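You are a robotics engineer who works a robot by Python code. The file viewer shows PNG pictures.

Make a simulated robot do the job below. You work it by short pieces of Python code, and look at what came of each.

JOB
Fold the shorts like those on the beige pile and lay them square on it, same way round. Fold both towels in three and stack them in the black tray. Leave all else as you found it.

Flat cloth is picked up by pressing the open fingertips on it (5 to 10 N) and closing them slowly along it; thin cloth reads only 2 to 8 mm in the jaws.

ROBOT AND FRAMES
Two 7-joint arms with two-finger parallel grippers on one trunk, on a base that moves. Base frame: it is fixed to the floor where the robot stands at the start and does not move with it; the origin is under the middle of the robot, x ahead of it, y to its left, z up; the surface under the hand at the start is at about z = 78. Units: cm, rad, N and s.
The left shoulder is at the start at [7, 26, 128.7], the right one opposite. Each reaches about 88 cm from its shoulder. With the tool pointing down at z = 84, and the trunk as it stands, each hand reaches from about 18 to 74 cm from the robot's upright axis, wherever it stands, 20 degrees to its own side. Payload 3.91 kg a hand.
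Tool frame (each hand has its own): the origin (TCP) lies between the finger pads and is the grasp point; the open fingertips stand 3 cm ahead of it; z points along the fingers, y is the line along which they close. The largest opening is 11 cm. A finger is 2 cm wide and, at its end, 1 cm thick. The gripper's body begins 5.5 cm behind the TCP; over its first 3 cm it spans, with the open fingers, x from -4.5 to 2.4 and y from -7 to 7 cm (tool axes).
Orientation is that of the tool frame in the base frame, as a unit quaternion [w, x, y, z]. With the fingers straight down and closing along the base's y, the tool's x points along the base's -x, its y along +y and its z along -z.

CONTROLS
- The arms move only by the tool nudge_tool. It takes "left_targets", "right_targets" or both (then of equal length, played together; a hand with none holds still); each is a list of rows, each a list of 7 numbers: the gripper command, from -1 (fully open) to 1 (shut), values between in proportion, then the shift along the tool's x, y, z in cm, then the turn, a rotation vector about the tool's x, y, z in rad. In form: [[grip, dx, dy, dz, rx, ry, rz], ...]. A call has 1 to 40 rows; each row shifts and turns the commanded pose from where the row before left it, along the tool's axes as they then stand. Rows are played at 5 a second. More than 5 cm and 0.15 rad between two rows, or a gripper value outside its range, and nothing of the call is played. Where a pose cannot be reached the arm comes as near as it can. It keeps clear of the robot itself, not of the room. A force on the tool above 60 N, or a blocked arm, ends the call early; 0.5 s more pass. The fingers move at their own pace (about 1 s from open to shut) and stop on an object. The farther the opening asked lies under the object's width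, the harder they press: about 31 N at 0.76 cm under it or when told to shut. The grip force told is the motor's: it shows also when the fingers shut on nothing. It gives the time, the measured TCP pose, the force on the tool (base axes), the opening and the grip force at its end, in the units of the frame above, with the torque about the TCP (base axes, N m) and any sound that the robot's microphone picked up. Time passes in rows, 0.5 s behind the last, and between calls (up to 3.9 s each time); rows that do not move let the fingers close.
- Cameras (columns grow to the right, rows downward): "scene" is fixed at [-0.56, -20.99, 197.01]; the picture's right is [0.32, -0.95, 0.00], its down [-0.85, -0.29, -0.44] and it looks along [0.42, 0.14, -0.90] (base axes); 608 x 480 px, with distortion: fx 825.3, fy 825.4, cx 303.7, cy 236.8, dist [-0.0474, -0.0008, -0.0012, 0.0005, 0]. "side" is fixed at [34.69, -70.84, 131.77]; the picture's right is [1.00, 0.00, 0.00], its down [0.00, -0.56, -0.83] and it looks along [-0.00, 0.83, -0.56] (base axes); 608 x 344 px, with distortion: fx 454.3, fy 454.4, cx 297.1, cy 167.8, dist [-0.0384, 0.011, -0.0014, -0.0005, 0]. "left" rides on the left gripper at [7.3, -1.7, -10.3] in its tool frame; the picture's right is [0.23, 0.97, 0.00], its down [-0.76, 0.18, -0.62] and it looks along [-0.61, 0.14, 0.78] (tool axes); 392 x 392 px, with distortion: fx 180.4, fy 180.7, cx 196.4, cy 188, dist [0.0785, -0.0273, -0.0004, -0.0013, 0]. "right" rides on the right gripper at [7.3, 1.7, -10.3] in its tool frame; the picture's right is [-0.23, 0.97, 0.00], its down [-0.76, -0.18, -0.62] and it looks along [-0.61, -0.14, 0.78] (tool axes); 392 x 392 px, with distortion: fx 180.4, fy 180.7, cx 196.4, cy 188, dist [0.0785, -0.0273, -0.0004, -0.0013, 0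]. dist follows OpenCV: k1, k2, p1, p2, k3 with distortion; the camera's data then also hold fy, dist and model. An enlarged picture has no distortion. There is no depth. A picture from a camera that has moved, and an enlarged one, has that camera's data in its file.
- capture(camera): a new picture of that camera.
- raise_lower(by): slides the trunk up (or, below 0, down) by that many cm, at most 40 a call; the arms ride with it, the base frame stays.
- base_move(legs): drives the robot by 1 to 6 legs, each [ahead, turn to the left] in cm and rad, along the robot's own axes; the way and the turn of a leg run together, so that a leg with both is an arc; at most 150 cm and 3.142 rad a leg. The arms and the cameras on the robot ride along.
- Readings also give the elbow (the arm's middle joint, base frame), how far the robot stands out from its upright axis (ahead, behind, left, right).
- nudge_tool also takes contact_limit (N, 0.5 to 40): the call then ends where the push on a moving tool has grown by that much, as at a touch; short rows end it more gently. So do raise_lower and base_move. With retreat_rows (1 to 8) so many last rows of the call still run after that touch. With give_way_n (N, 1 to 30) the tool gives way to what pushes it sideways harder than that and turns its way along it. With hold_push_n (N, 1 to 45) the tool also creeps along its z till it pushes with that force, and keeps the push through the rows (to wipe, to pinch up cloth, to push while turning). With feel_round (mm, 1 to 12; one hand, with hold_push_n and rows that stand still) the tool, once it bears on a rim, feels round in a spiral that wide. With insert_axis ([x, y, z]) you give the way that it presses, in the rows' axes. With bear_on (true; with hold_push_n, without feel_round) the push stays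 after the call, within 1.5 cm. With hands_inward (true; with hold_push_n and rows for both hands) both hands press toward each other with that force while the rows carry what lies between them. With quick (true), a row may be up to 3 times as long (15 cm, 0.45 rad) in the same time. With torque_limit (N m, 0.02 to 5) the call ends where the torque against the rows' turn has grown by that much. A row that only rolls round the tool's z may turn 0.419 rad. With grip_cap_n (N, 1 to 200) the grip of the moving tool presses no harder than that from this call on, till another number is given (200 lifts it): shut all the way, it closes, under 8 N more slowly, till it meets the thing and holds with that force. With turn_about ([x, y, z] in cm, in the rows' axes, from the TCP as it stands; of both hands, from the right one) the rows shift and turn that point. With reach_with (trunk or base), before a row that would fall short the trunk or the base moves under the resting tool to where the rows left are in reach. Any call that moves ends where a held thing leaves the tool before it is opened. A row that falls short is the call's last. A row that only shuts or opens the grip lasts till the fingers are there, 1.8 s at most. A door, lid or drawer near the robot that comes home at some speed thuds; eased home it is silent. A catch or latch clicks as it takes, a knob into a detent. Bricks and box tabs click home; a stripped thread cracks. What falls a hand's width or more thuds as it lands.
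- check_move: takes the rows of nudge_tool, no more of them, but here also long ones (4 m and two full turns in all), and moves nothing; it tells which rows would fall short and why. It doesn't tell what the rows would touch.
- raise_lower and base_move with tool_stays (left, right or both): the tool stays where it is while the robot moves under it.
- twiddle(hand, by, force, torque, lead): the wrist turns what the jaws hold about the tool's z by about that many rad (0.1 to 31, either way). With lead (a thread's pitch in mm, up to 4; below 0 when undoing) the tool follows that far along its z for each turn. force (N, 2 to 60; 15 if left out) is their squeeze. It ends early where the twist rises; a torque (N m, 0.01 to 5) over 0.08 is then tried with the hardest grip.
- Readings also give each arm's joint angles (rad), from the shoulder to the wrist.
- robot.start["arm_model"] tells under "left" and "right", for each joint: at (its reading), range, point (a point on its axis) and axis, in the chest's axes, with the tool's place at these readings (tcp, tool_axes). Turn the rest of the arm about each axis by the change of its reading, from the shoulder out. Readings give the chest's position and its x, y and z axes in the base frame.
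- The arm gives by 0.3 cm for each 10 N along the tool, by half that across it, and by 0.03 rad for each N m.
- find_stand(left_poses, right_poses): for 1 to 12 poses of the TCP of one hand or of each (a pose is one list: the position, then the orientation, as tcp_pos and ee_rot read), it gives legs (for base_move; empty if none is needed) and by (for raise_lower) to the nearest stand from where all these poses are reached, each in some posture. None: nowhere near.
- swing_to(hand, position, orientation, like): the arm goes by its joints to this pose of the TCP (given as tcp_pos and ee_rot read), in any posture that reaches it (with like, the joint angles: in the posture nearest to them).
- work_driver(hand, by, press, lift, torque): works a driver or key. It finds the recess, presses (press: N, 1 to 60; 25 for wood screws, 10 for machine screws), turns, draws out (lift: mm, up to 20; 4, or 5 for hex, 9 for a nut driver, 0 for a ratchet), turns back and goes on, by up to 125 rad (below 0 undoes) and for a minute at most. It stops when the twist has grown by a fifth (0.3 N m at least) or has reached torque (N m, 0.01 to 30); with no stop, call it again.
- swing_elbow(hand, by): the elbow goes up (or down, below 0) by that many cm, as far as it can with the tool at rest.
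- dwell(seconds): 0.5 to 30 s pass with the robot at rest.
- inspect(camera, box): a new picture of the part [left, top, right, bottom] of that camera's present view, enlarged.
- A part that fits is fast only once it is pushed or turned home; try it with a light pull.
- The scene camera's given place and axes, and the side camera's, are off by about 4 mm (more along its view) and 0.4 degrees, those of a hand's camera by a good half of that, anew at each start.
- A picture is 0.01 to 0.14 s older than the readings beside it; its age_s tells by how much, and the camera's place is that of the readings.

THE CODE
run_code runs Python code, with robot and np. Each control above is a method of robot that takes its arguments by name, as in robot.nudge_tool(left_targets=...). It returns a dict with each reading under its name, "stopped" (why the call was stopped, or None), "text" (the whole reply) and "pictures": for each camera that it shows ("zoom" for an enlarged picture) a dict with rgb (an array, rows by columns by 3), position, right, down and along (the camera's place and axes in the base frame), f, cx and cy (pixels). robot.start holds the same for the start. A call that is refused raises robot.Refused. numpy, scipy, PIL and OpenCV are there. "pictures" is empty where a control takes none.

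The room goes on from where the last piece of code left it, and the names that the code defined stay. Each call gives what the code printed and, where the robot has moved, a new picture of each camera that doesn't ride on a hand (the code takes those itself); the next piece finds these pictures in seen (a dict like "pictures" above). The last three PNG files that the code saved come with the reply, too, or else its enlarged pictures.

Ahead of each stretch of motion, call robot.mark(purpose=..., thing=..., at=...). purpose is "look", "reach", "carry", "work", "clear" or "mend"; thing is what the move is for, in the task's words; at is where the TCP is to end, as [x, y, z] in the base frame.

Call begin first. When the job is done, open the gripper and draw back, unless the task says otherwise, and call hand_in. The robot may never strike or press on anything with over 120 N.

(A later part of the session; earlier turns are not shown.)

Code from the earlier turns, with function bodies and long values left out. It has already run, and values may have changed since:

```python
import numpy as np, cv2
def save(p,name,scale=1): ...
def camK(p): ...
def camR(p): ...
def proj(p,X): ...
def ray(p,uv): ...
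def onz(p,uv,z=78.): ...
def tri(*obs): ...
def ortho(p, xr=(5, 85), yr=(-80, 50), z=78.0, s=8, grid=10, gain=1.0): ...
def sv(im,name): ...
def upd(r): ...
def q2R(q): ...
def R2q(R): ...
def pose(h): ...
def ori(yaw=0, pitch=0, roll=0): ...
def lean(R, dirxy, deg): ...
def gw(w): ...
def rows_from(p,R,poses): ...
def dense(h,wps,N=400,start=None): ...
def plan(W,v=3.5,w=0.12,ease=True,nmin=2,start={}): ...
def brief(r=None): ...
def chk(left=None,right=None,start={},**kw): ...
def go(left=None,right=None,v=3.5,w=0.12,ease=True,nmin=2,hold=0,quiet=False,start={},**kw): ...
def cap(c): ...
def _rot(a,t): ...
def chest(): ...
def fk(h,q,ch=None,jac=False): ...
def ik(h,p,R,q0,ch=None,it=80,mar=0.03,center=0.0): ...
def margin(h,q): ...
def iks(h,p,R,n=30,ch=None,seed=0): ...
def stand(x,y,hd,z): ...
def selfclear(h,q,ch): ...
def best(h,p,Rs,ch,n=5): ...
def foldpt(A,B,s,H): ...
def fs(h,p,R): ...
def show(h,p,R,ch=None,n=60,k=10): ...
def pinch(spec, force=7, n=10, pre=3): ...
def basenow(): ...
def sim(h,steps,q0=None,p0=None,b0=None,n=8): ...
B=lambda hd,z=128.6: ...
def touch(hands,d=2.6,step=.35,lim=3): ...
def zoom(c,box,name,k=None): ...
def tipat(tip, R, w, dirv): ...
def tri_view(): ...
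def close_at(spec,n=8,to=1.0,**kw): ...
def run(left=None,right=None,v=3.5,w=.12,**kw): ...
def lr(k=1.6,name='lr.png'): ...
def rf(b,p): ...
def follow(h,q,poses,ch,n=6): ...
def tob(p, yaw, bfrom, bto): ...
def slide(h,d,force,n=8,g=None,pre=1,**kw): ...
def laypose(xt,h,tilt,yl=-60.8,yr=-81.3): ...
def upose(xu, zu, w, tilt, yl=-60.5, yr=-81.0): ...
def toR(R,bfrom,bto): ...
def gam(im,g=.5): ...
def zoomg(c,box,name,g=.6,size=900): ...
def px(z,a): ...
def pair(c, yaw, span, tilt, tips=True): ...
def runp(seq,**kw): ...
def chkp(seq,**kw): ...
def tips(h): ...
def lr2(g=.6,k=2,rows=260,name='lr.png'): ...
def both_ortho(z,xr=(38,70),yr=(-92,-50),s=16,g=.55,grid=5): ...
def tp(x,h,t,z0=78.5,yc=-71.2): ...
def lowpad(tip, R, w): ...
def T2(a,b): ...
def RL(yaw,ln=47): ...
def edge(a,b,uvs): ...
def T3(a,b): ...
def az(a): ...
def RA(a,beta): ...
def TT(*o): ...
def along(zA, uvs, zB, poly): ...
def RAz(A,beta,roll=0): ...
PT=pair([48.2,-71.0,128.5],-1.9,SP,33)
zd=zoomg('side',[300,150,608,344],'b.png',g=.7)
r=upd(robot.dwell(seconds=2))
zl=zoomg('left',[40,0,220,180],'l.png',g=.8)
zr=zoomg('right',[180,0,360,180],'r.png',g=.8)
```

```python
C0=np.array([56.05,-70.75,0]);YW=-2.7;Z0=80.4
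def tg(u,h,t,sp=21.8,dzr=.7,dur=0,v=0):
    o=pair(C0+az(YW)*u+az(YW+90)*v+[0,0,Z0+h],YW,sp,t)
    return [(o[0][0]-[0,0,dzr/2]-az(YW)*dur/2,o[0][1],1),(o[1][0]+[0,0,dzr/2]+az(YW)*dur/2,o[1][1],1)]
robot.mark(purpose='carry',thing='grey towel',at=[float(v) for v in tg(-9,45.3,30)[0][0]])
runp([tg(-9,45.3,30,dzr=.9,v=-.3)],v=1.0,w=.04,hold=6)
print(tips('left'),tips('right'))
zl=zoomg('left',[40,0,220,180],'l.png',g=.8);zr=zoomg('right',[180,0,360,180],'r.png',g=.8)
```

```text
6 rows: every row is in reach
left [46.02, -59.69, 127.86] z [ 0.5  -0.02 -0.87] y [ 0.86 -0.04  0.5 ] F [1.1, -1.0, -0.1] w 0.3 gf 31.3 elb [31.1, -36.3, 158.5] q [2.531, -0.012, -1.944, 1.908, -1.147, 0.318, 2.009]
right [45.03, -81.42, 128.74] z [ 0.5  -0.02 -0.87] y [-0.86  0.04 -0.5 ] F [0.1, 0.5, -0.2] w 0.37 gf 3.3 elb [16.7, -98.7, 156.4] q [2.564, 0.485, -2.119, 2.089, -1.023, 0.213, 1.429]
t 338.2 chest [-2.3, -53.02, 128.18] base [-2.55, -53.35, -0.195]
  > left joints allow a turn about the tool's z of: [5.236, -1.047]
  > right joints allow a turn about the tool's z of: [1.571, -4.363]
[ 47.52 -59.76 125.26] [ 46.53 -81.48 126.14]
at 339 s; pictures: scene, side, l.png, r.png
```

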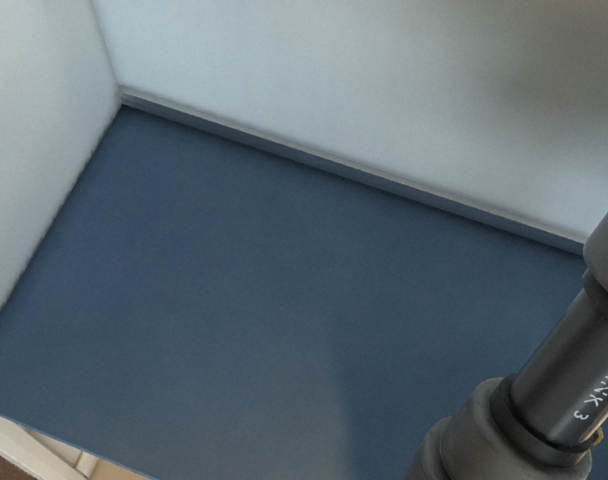

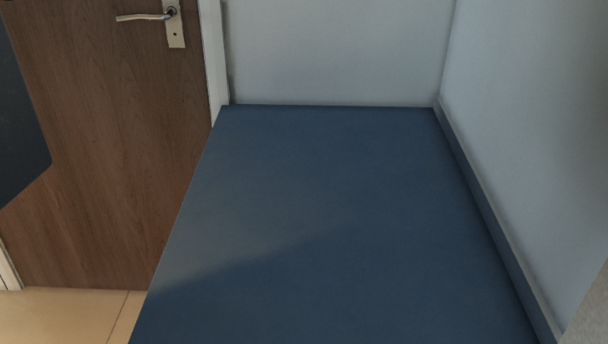

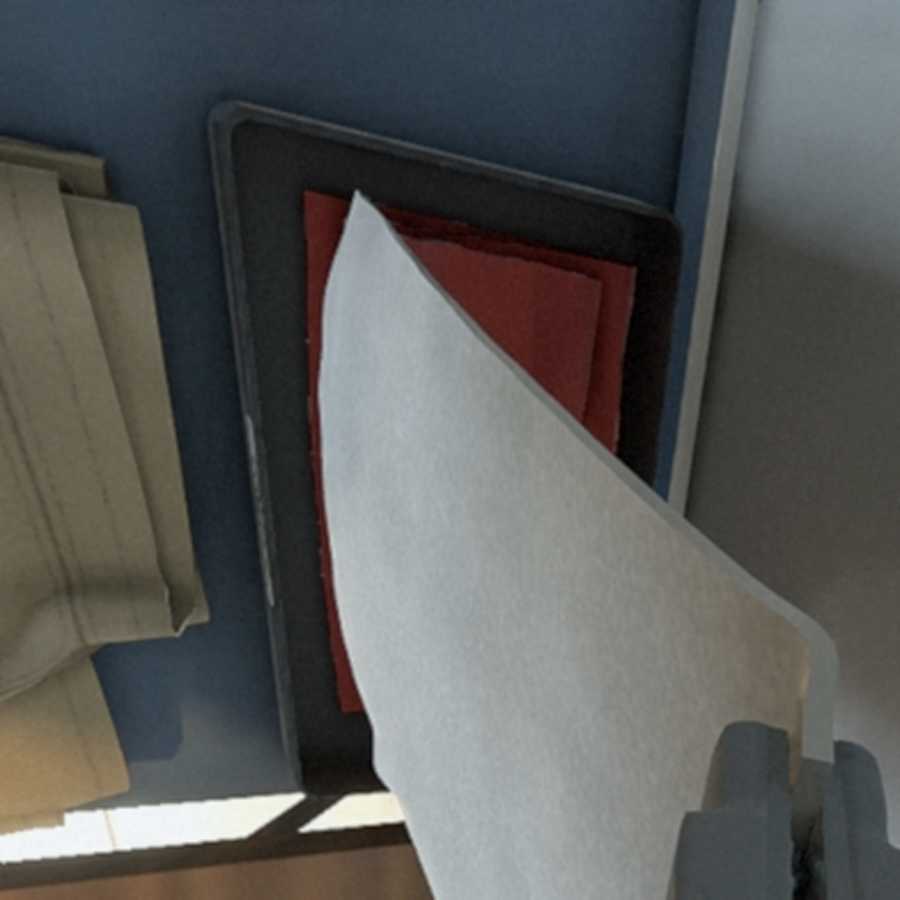

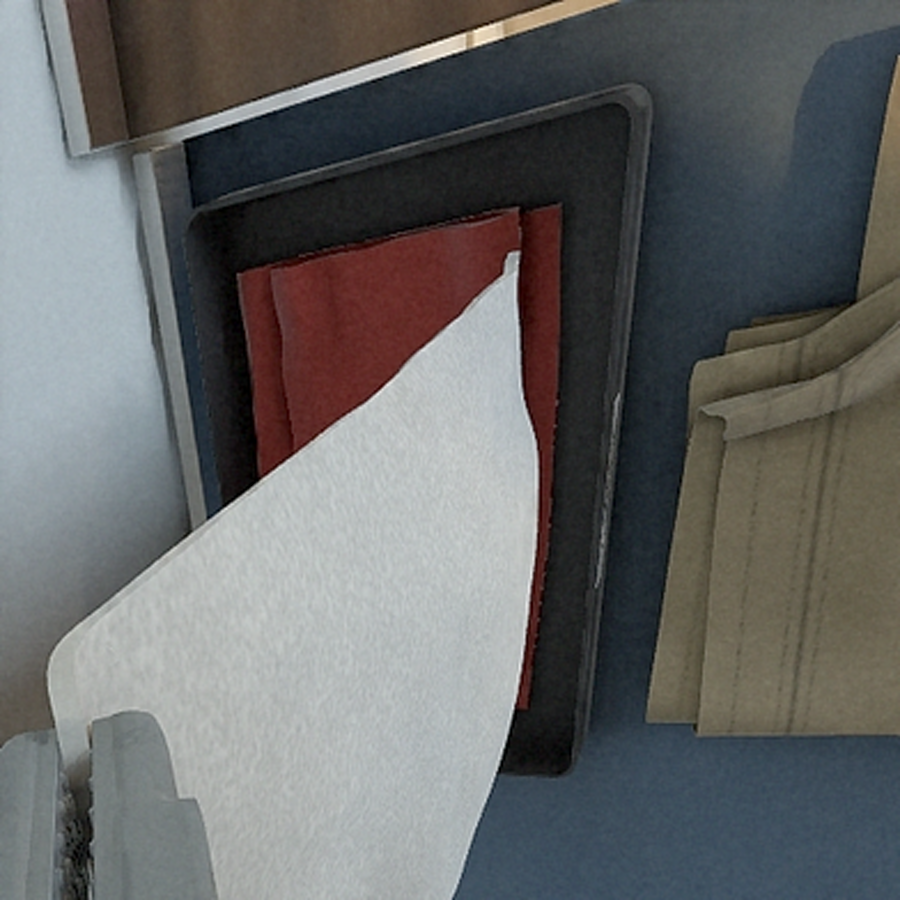

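```python
def uv_(p): d=np.array(p).reshape(-1,3)-C0;return np.round(np.c_[d@az(YW),d@az(YW+90),d[:,2]],2)
for zz in(81,82,83):
    print(zz,'L',uv_(onz(zl,[px(zl,u) for u in[(358,190),(328,280),(319,390),(330,540),(350,660),(375,765)]],zz)).tolist())
    print(zz,'R',uv_(onz(zr,[px(zr,u) for u in[(513,252),(522,380),(538,460),(532,590),(515,710)]],zz)).tolist())
print(uv_(TT((zl,(304,191)),(zr,(527,709)))[0]),uv_(TT((zl,(342,711)),(zr,(561,205)))[0]))
print('Rc',TT((zl,(375,765)),(zr,(513,252))))
print('splash',TT((zl,(690,515)),(zr,(185,530))), onz(zr,[px(zr,(150,155)),px(zr,(134,157)),px(zr,(184,142))],83),onz(zr,[px(zr,(184,142))],78))
for zz in(81,82,83,84,85): print(zz,onz(zr,[px(zr,(150,155))],zz),onz(zr,[px(zr,(188,225))],zz))
both_ortho(81.7)
```

```text
81 L [[-6.05, 13.59, 81.0], [-7.49, 9.98, 81.0], [-8.18, 5.37, 81.0], [-8.12, -1.79, 81.0], [-7.47, -8.59, 81.0], [-6.35, -15.67, 81.0]]
81 R [[-6.41, -11.7, 81.0], [-7.09, -6.31, 81.0], [-8.05, -2.51, 81.0], [-8.17, 4.29, 81.0], [-7.66, 11.71, 81.0]]
82 L [[-6.25, 13.67, 82.0], [-7.67, 10.13, 82.0], [-8.34, 5.59, 82.0], [-8.29, -1.43, 82.0], [-7.64, -8.11, 82.0], [-6.55, -15.06, 82.0]]
82 R [[-6.6, -11.82, 82.0], [-7.27, -6.53, 82.0], [-8.21, -2.8, 82.0], [-8.33, 3.88, 82.0], [-7.83, 11.17, 82.0]]
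83 L [[-6.45, 13.75, 83.0], [-7.84, 10.27, 83.0], [-8.5, 5.82, 83.0], [-8.45, -1.08, 83.0], [-7.82, -7.63, 83.0], [-6.74, -14.45, 83.0]]
83 R [[-6.8, -11.95, 83.0], [-7.45, -6.75, 83.0], [-8.38, -3.09, 83.0], [-8.49, 3.47, 83.0], [-8.0, 10.63, 83.0]]
[[-7.92 12.92 78.6 ]] [[ -7.88 -12.9   79.  ]]
Rc (array([ 48.05, -82.75,  86.42]), [0.02, 0.02])
splash (array([ 69.71, -71.02,  79.29]), [0.14, 0.14]) [[ 65.37 -90.17  83.  ]
 [ 66.25 -90.32  83.  ]
 [ 63.47 -90.18  83.  ]] [[ 65.83 -90.34  78.  ]]
81 [[ 66.38 -90.23  81.  ]] [[ 64.94 -86.92  81.  ]]
82 [[ 65.87 -90.2   82.  ]] [[ 64.46 -86.94  82.  ]]
83 [[ 65.37 -90.17  83.  ]] [[ 63.98 -86.97  83.  ]]
84 [[ 64.86 -90.14  84.  ]] [[ 63.5 -87.   84. ]]
85 [[ 64.35 -90.11  85.  ]] [[ 63.02 -87.03  85.  ]]
at 339 s; pictures: o3.png
```

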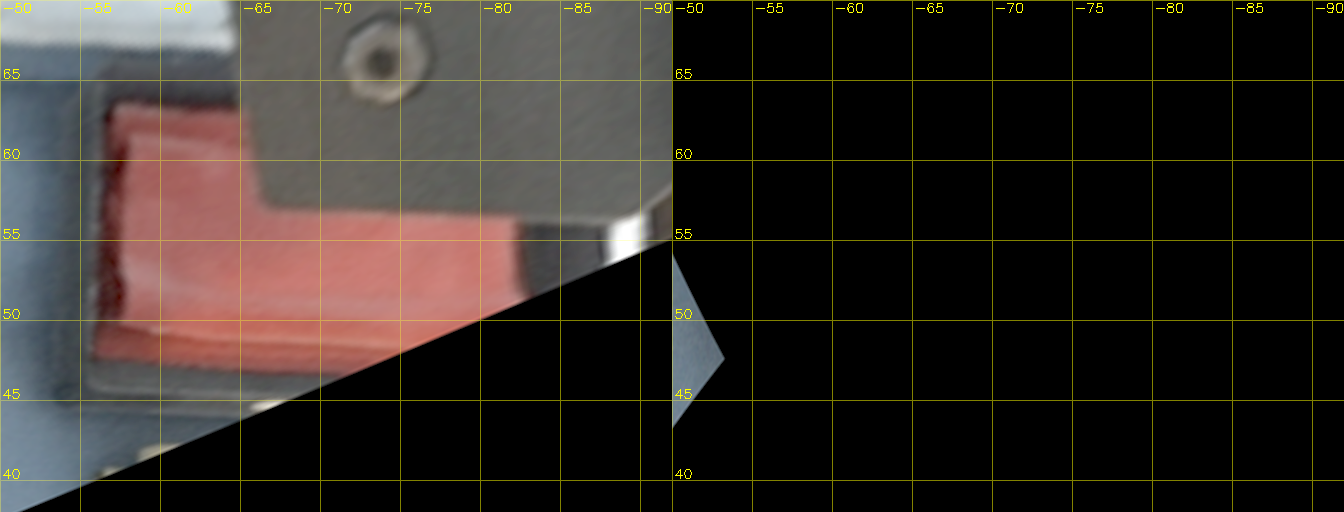

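```python
seq=[tg(-7.7,44.9,30,dzr=1.0,v=-.9),tg(-6.2,43.15,30,dzr=.9,v=-.9),tg(-2.9,40.6,31,v=-.6),tg(2.1,35.45,33,v=-.4),tg(6.2,31.0,35,v=-.4)]
robot.mark(purpose='work',thing='grey towel',at=[float(v) for v in seq[-1][0][0]])
runp(seq,v=1.3,w=.05,hold=2)
zl=zoomg('left',[20,0,220,200],'l.png',g=.8);zr=zoomg('right',[180,0,380,200],'r.png',g=.8)
cap('left');cap('right');both_ortho(81)
```

```text
19 rows: every row is in reach
left [61.01, -60.47, 113.49] z [ 0.57 -0.02 -0.82] y [ 0.82 -0.03  0.57] F [0.8, -1.6, 0.4] w 0.3 gf 30.8 elb [41.1, -39.6, 146.2] q [2.119, -0.056, -2.194, 1.571, -1.033, -0.044, 1.752]
right [59.99, -82.28, 114.26] z [ 0.57 -0.03 -0.82] y [-0.82  0.04 -0.57] F [0.2, 1.2, 0.0] w 0.37 gf 3.9 elb [29.4, -97.3, 143.9] q [2.066, 0.379, -2.129, 1.676, -0.909, -0.134, 1.147]
t 343.4 chest [-2.3, -53.0, 128.12] base [-2.55, -53.35, -0.195]
  > left joints allow a turn about the tool's z of: [4.887, -1.396]
  > right joints allow a turn about the tool's z of: [1.92, -4.189]
at 344 s; pictures: scene, side, l.png, r.png, o3.png
```

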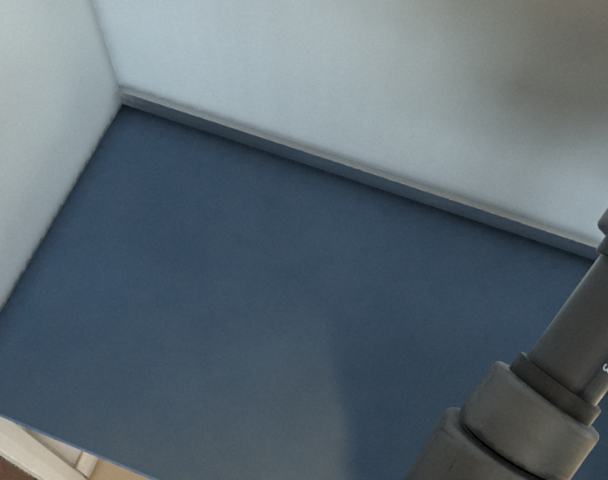

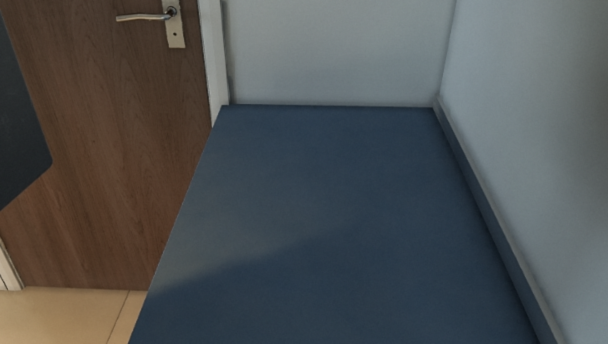

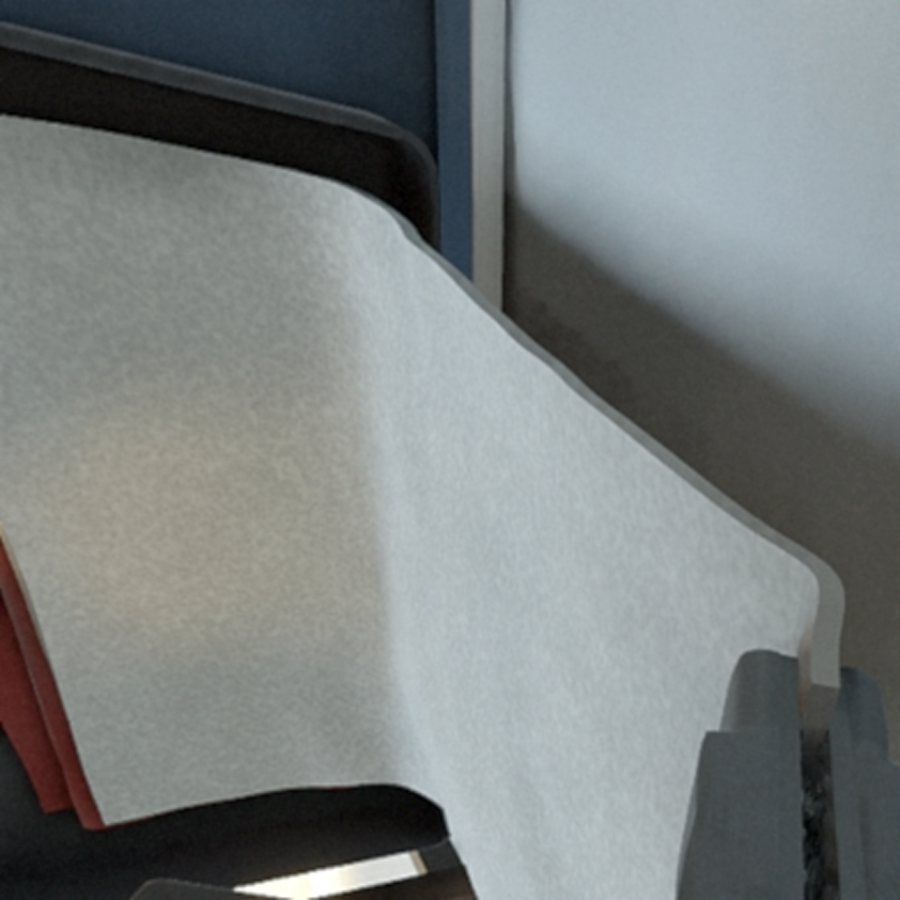

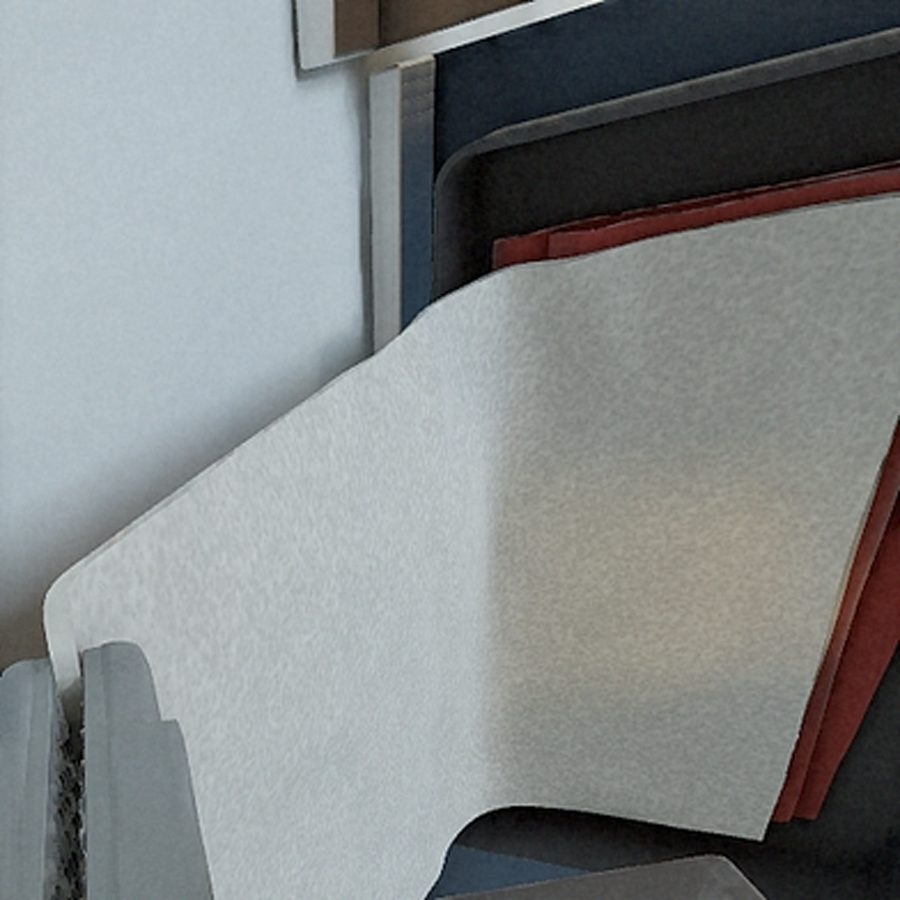

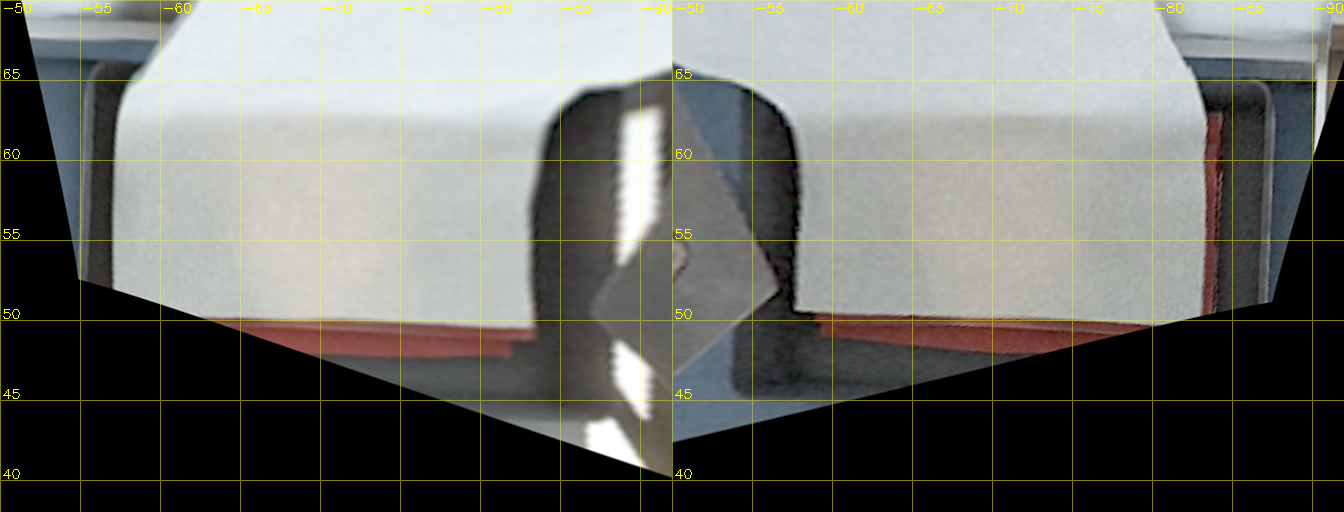

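```python
seq=[tg(4.0,29.7,32,sp=21.7,v=-.4),tg(-1.4,23.7,25,sp=21.7,v=-.4),tg(-8.2,16.1,17,sp=21.7,v=-.4)]
robot.mark(purpose='work',thing='grey towel',at=[float(v) for v in seq[-1][0][0]])
runp(seq,v=1.5,w=.05,hold=2)
lr2(g=.75,k=2,rows=300,name='c.png');both_ortho(81.8)
```

```text
16 rows: every row is in reach
left [47.56, -59.87, 98.91] z [ 0.3  -0.01 -0.95] y [ 0.95 -0.05  0.3 ] F [0.4, -0.4, 0.3] w 0.3 gf 30.6 elb [43.7, -41.4, 138.6] q [1.901, -0.089, -2.178, 1.822, -1.011, -0.103, 2.007]
right [46.5, -81.56, 99.62] z [ 0.3  -0.01 -0.96] y [-0.95  0.04 -0.3 ] F [0.1, 0.2, -0.1] w 0.37 gf 3.0 elb [30.8, -99.5, 137.6] q [1.89, 0.428, -2.201, 1.979, -0.935, -0.211, 1.335]
t 347.6 chest [-2.3, -53.03, 128.16] base [-2.55, -53.35, -0.195]
  > left joints allow a turn about the tool's z of: [5.061, -1.047]
  > right joints allow a turn about the tool's z of: [1.745, -4.363]
at 348 s; pictures: scene, side, c.png, o3.png
```

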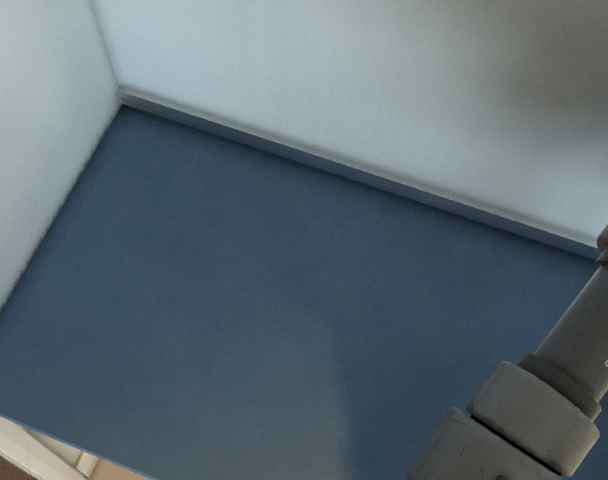

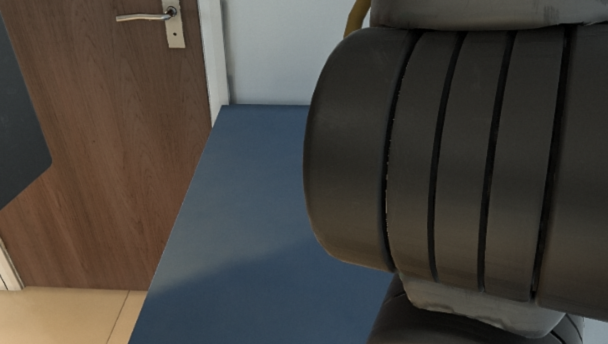

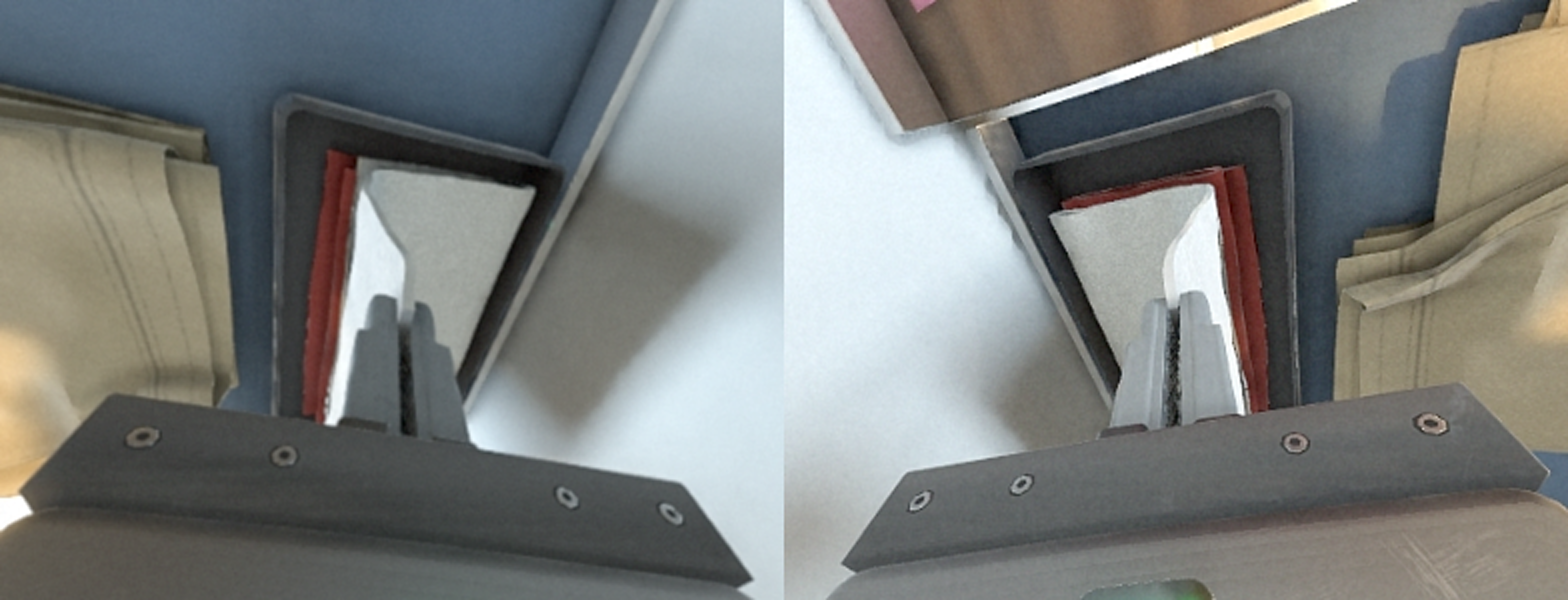

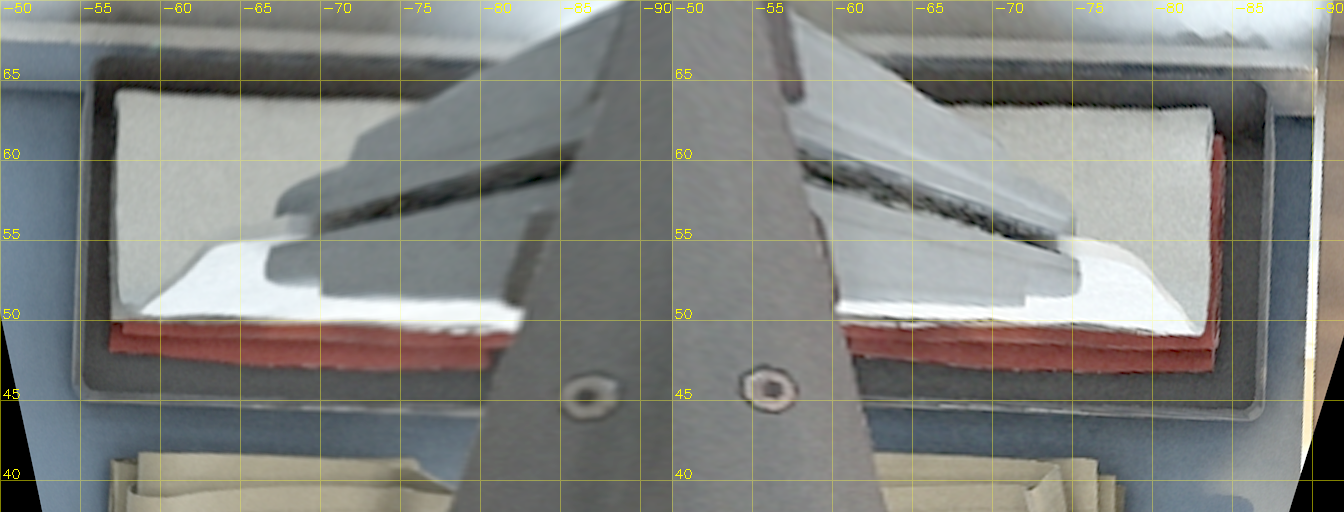

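```python
seq=[tg(-6.7,14.7,17,sp=21.7,v=-.4),tg(-1.7,10.1,18,sp=21.7,v=-.4,dzr=.5,dur=.2),tg(3.4,5.5,20,sp=21.7,v=-.4,dzr=.3,dur=.4),tg(5.6,3.4,21,sp=21.7,v=-.4,dzr=.1,dur=.5),tg(6.0,2.6,21,sp=21.7,v=-.4,dzr=0,dur=.5)]
robot.mark(purpose='work',thing='grey towel',at=[float(v) for v in seq[-1][0][0]])
runp(seq,v=1.4,w=.05,hold=1)
print(tips('left'),tips('right'))
lr2(g=.75,k=2,rows=300,name='c.png');both_ortho(82.3)
```

```text
17 rows: every row is in reach
left [61.23, -60.6, 85.79] z [ 0.36 -0.02 -0.93] y [ 0.93 -0.05  0.36] F [0.5, -0.2, 0.4] w 0.3 gf 31.4 elb [45.0, -41.2, 122.9] q [1.477, -0.079, -2.166, 1.079, -0.929, -0.182, 1.375]
right [60.69, -82.24, 85.83] z [ 0.36 -0.02 -0.93] y [-0.93  0.05 -0.36] F [0.1, 0.0, 0.0] w 0.37 gf 3.6 elb [34.89, -93.0, 123.4] q [1.487, 0.234, -2.155, 1.168, -0.742, -0.133, 0.866]
t 352.0 chest [-2.29, -53.03, 128.18] base [-2.55, -53.35, -0.195]
  > left joints allow a turn about the tool's z of: [4.538, -4.538]
  > right joints allow a turn about the tool's z of: [5.411, -4.014]
[ 62.3  -60.66  82.99] [ 61.77 -82.29  83.03]
at 352 s; pictures: scene, side, c.png, o3.png
```

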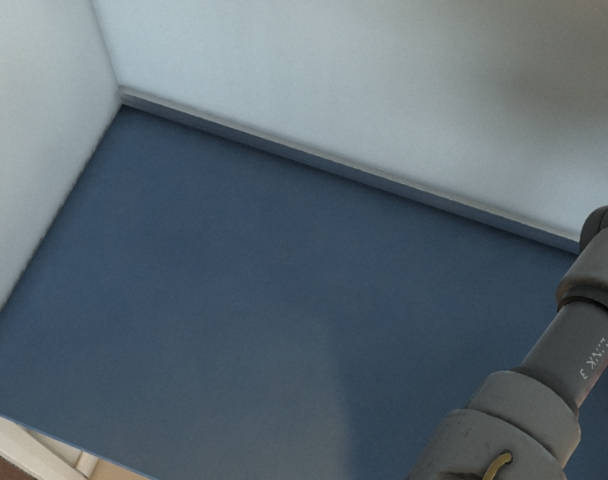

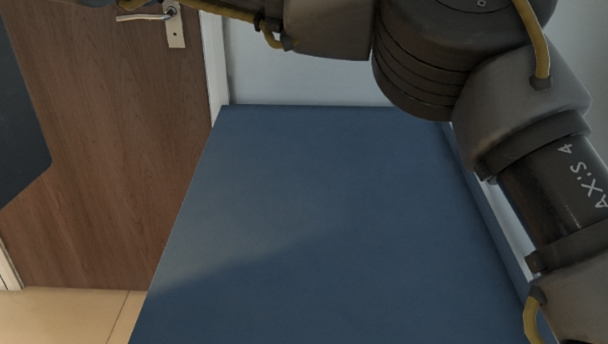

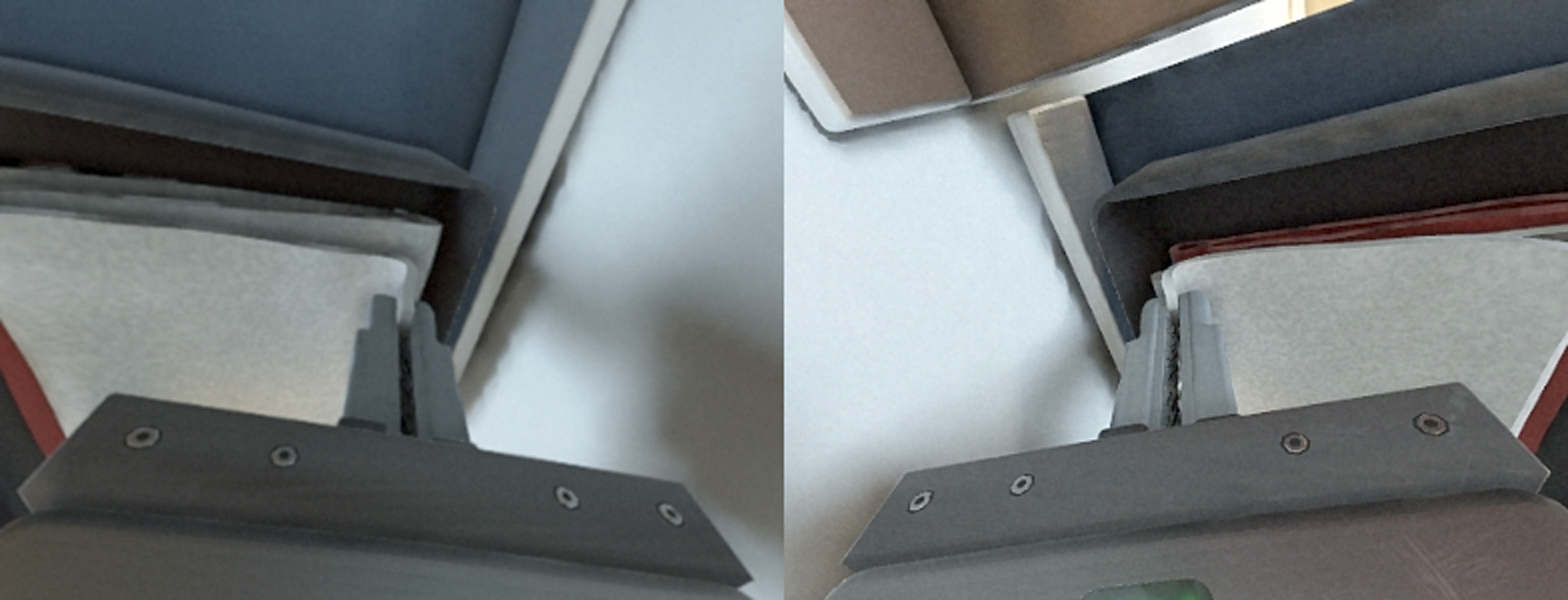

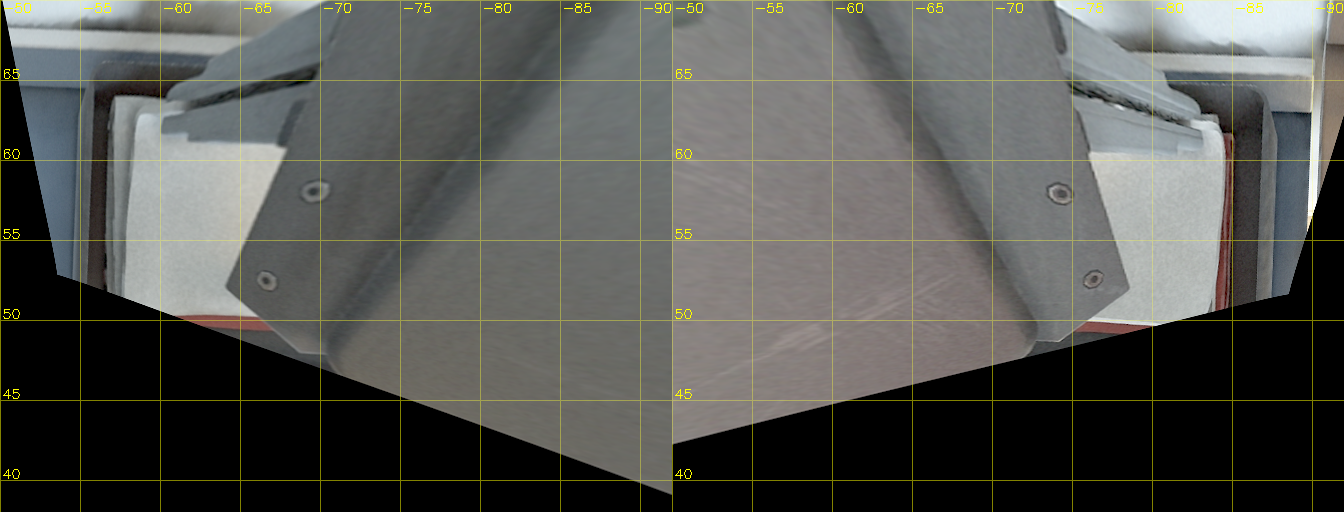

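```python
a=tg(5.9,2.5,21,sp=21.7,v=.35,dzr=0,dur=.5)
robot.mark(purpose='work',thing='grey towel',at=[float(v) for v in a[0][0]])
runp([a],v=.6,quiet=True)
cy=az(YW)*np.cos(np.radians(21))+np.array([0,0,np.sin(np.radians(21))])
b=[(p+cy*.8,R,gw(2.4)) for p,R,g in a]
c=[(p-R.apply([0,0,3.5])+az(YW)*.5,R,gw(2.4)) for p,R,g in b]
RLe=lean(ori(-92.7),az(YW),10);RRe=lean(ori(87.3),az(YW),10)
d=[([55,-56,103],RLe,gw(5)),([54,-85,103],RRe,gw(5))]
robot.mark(purpose='clear',thing='grey towel',at=d[0][0])
close_at({'left':tuple(cy*.8),'right':tuple(cy*.8)},n=4,to=gw(2.4))
runp([c,d],v=2.2,w=.08)
lr2(g=.75,k=2,rows=300,name='c.png');both_ortho(82.2)
```

```text
4 rows: every row is in reach
left [61.93, -59.77, 86.04] z [ 0.36 -0.02 -0.93] y [ 0.93 -0.04  0.36] F [0.9, -0.2, 0.3] w 2.37 gf 0.0 elb [45.2, -40.6, 123.1] q [1.48, -0.061, -2.161, 1.075, -0.929, -0.176, 1.365]
right [61.34, -81.47, 85.97] z [ 0.36 -0.01 -0.93] y [-0.93  0.04 -0.36] F [-0.2, -0.2, -0.1] w 2.44 gf 0.0 elb [35.2, -92.1, 123.2] q [1.484, 0.209, -2.149, 1.131, -0.747, -0.113, 0.853]
t 354.8 chest [-2.29, -52.99, 128.18] base [-2.55, -53.35, -0.195]
  > left joints allow a turn about the tool's z of: [4.538, -4.712]
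  > right joints allow a turn about the tool's z of: [5.411, -4.014]
11 rows: every row is in reach
left [54.93, -56.11, 103.01] z [ 0.17 -0.   -0.99] y [ 0.98 -0.05  0.17] F [0.8, 0.3, 0.0] w 4.96 gf 0.0 elb [46.3, -33.8, 136.1] q [1.81, 0.129, -1.943, 1.571, -1.234, 0.065, 1.573]
right [54.04, -84.98, 103.02] z [ 0.17 -0.01 -0.98] y [-0.98  0.05 -0.17] F [-0.4, -0.2, -0.2] w 5.03 gf 0.0 elb [31.7, -98.6, 136.2] q [1.836, 0.403, -2.04, 1.536, -1.121, 0.108, 0.997]
t 357.4 chest [-2.33, -53.03, 128.16] base [-2.55, -53.35, -0.195]
  > left joints allow a turn about the tool's z of: [4.712, -1.396]
  > right joints allow a turn about the tool's z of: [2.094, -4.189]
at 357 s; pictures: scene, side, c.png, o3.png
```

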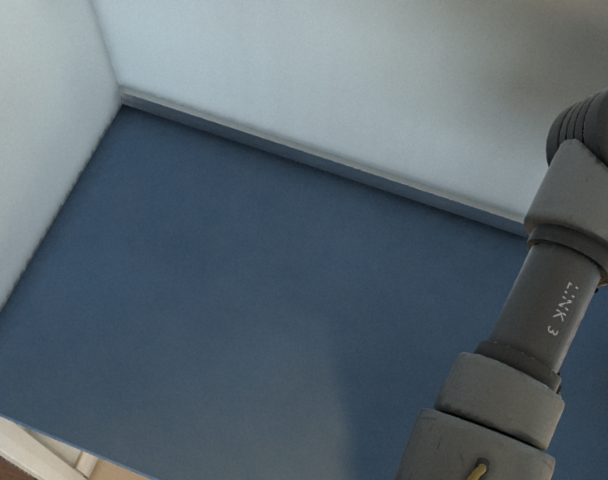

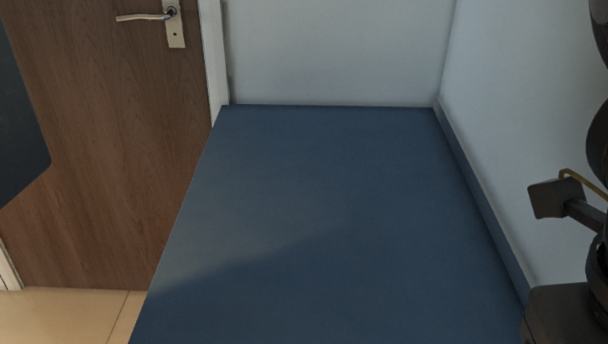

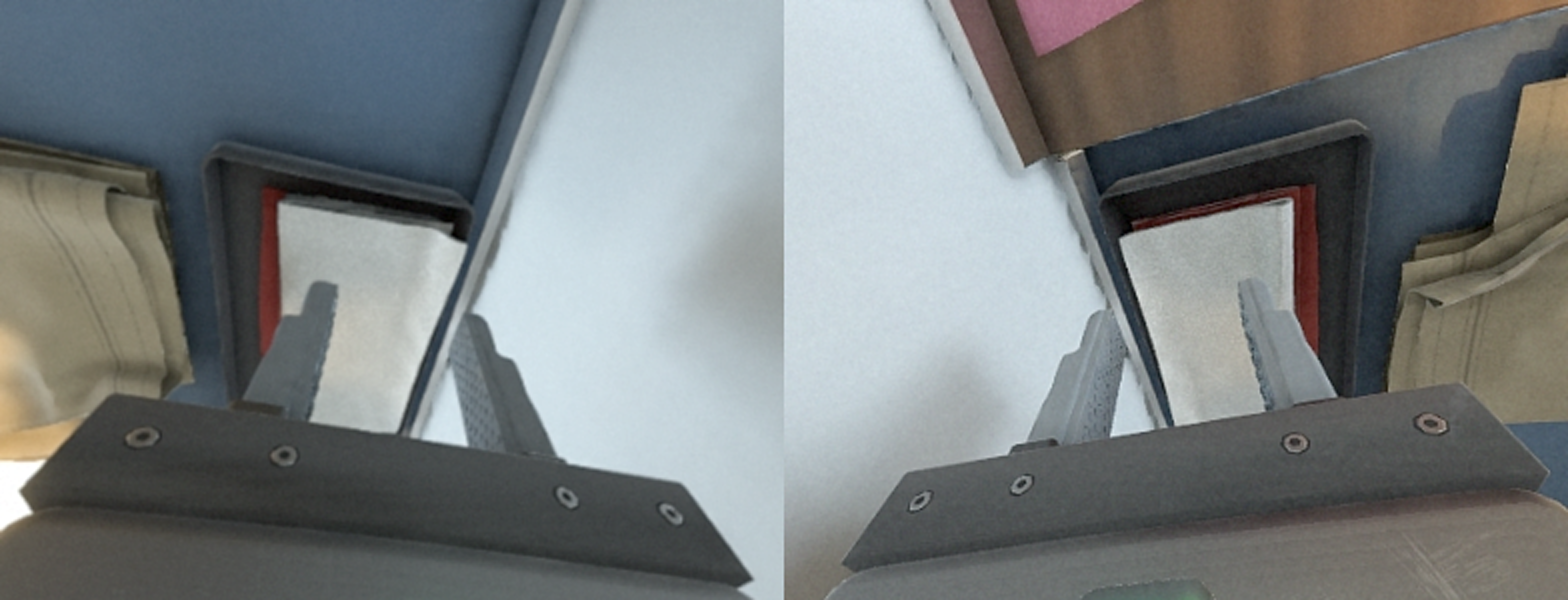

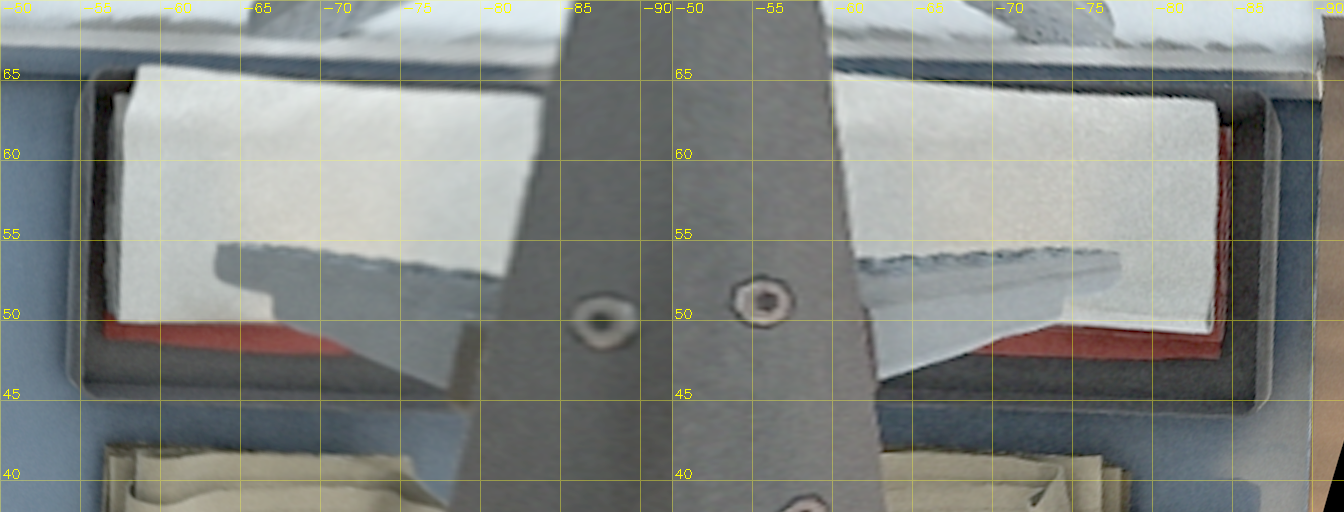

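```python
zl=zoomg('left',[160,70,280,220],'l.png',g=.8);zr=zoomg('right',[130,70,250,220],'r.png',g=.8);zl3=zoomg('left',[100,60,250,150],'c.png',g=.6)
```

```text
at 357 s; pictures: l.png, r.png, c.png
```

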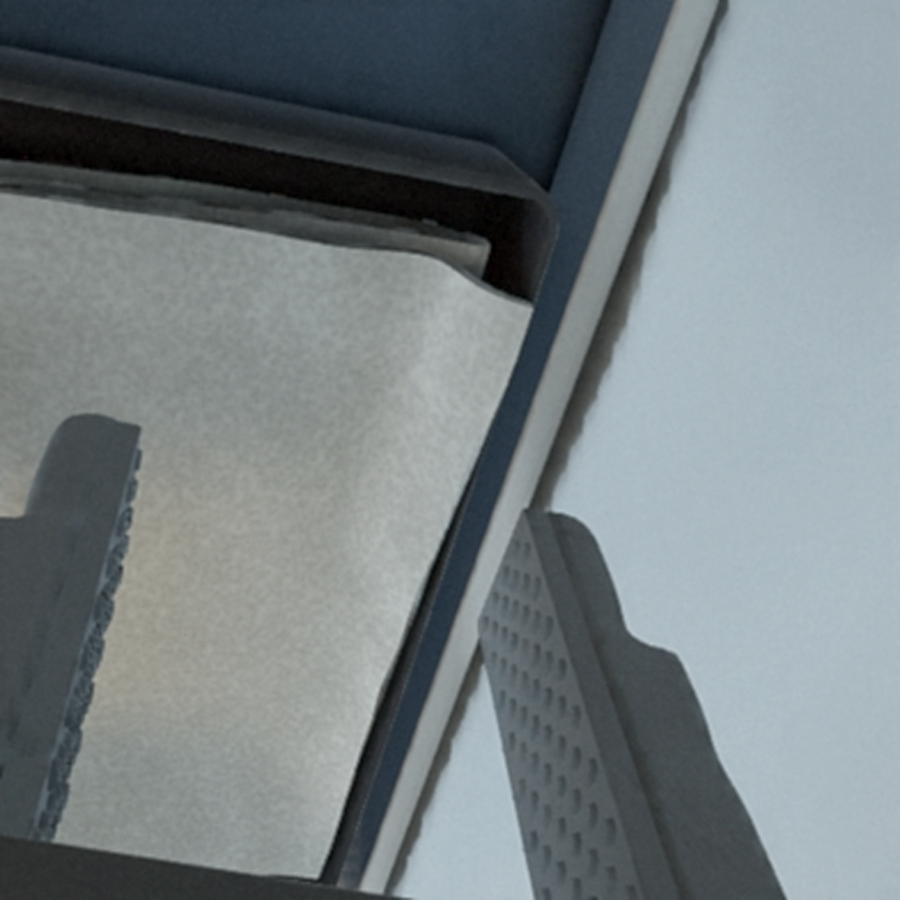

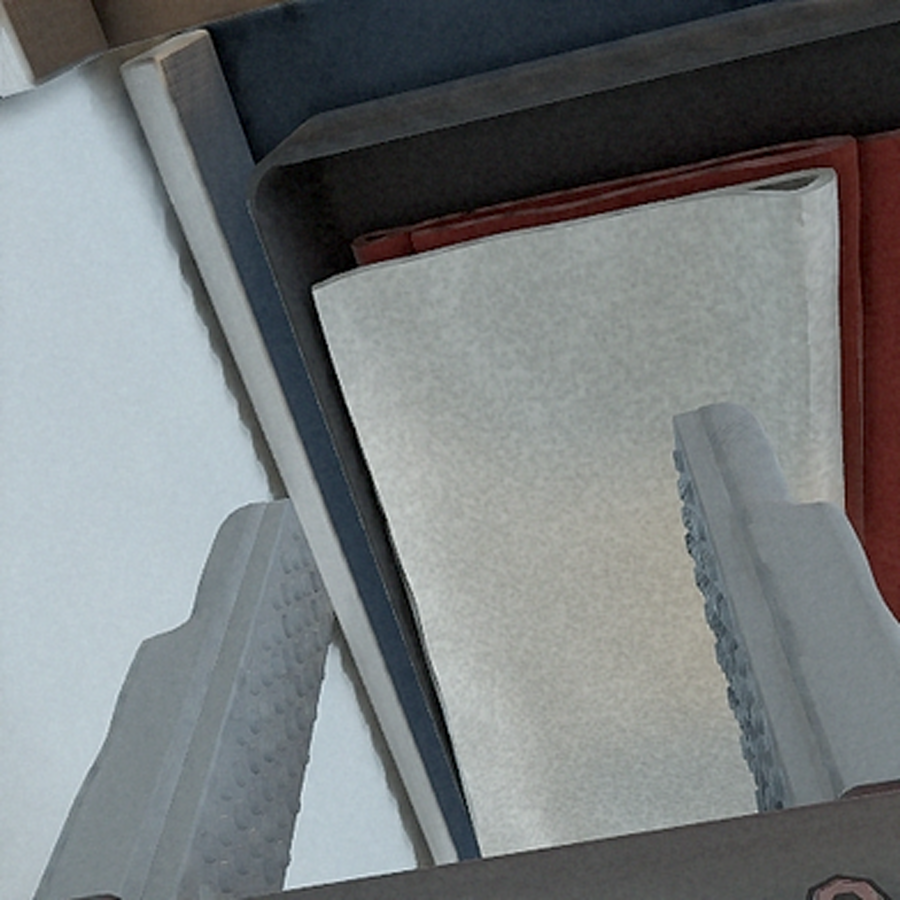

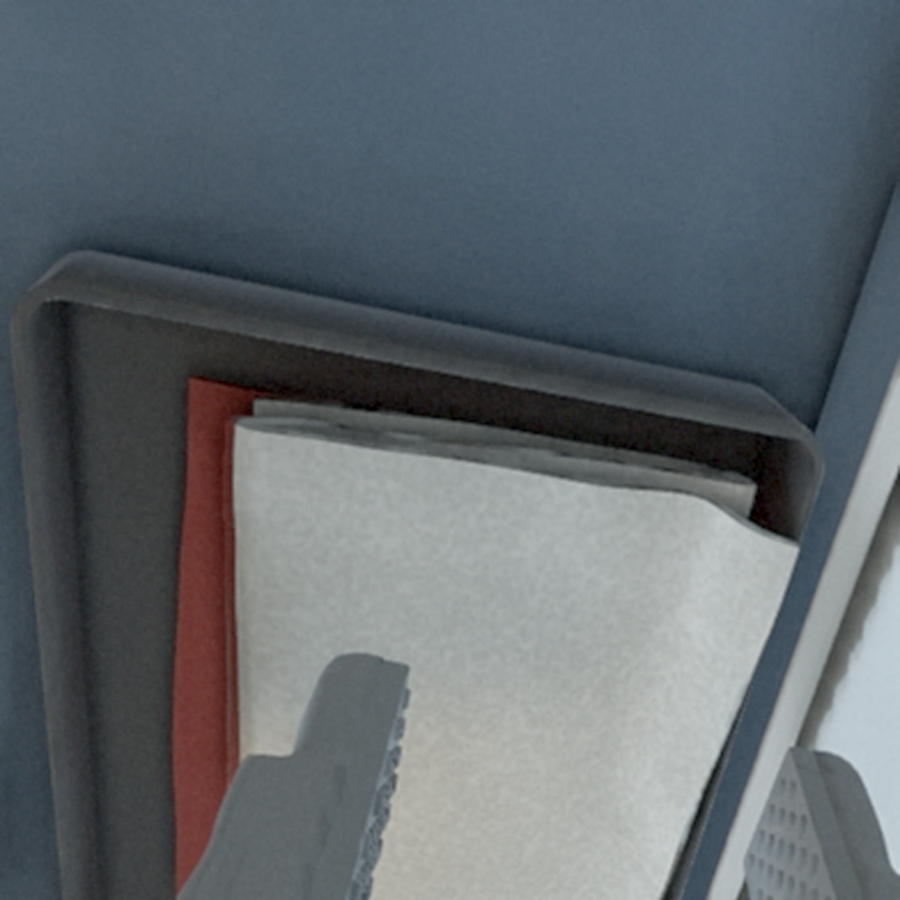

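```python
Rv=ori(-92.7)
robot.mark(purpose='mend',thing='grey towel',at=[55.3,-64,85])
run(left=[([56.6,-63,91],Rv,gw(4)),([56.7,-64,86.2],Rv,gw(4))],right=[([48,-87,104],lean(ori(92),az(YW),8),gw(6)),([43,-88,104],lean(ori(95),az(YW),5),gw(7))],v=2.5,w=.08,quiet=True)
touch(['left'],d=2.4,step=.3,lim=1.8)
slide('left',-az(YW)*1.5,2.5,n=5)
lr2(g=.75,k=2,rows=300,name='c.png');both_ortho(82.2)
```

```text
10 rows: every row is in reach
touch stopped in row 8 (left hand): the force on the tool changed by as much as was asked; the commanded pose now lies on the row's line, as far along as the tool got [('left', [56.79, -63.96, 84.06], [0.3, 0.5, 1.5])]
slide None [55.3, -63.9, 84.04] [1.6, -0.6, 2.3] 3.96
at 364 s; pictures: scene, side, c.png, o3.png
```

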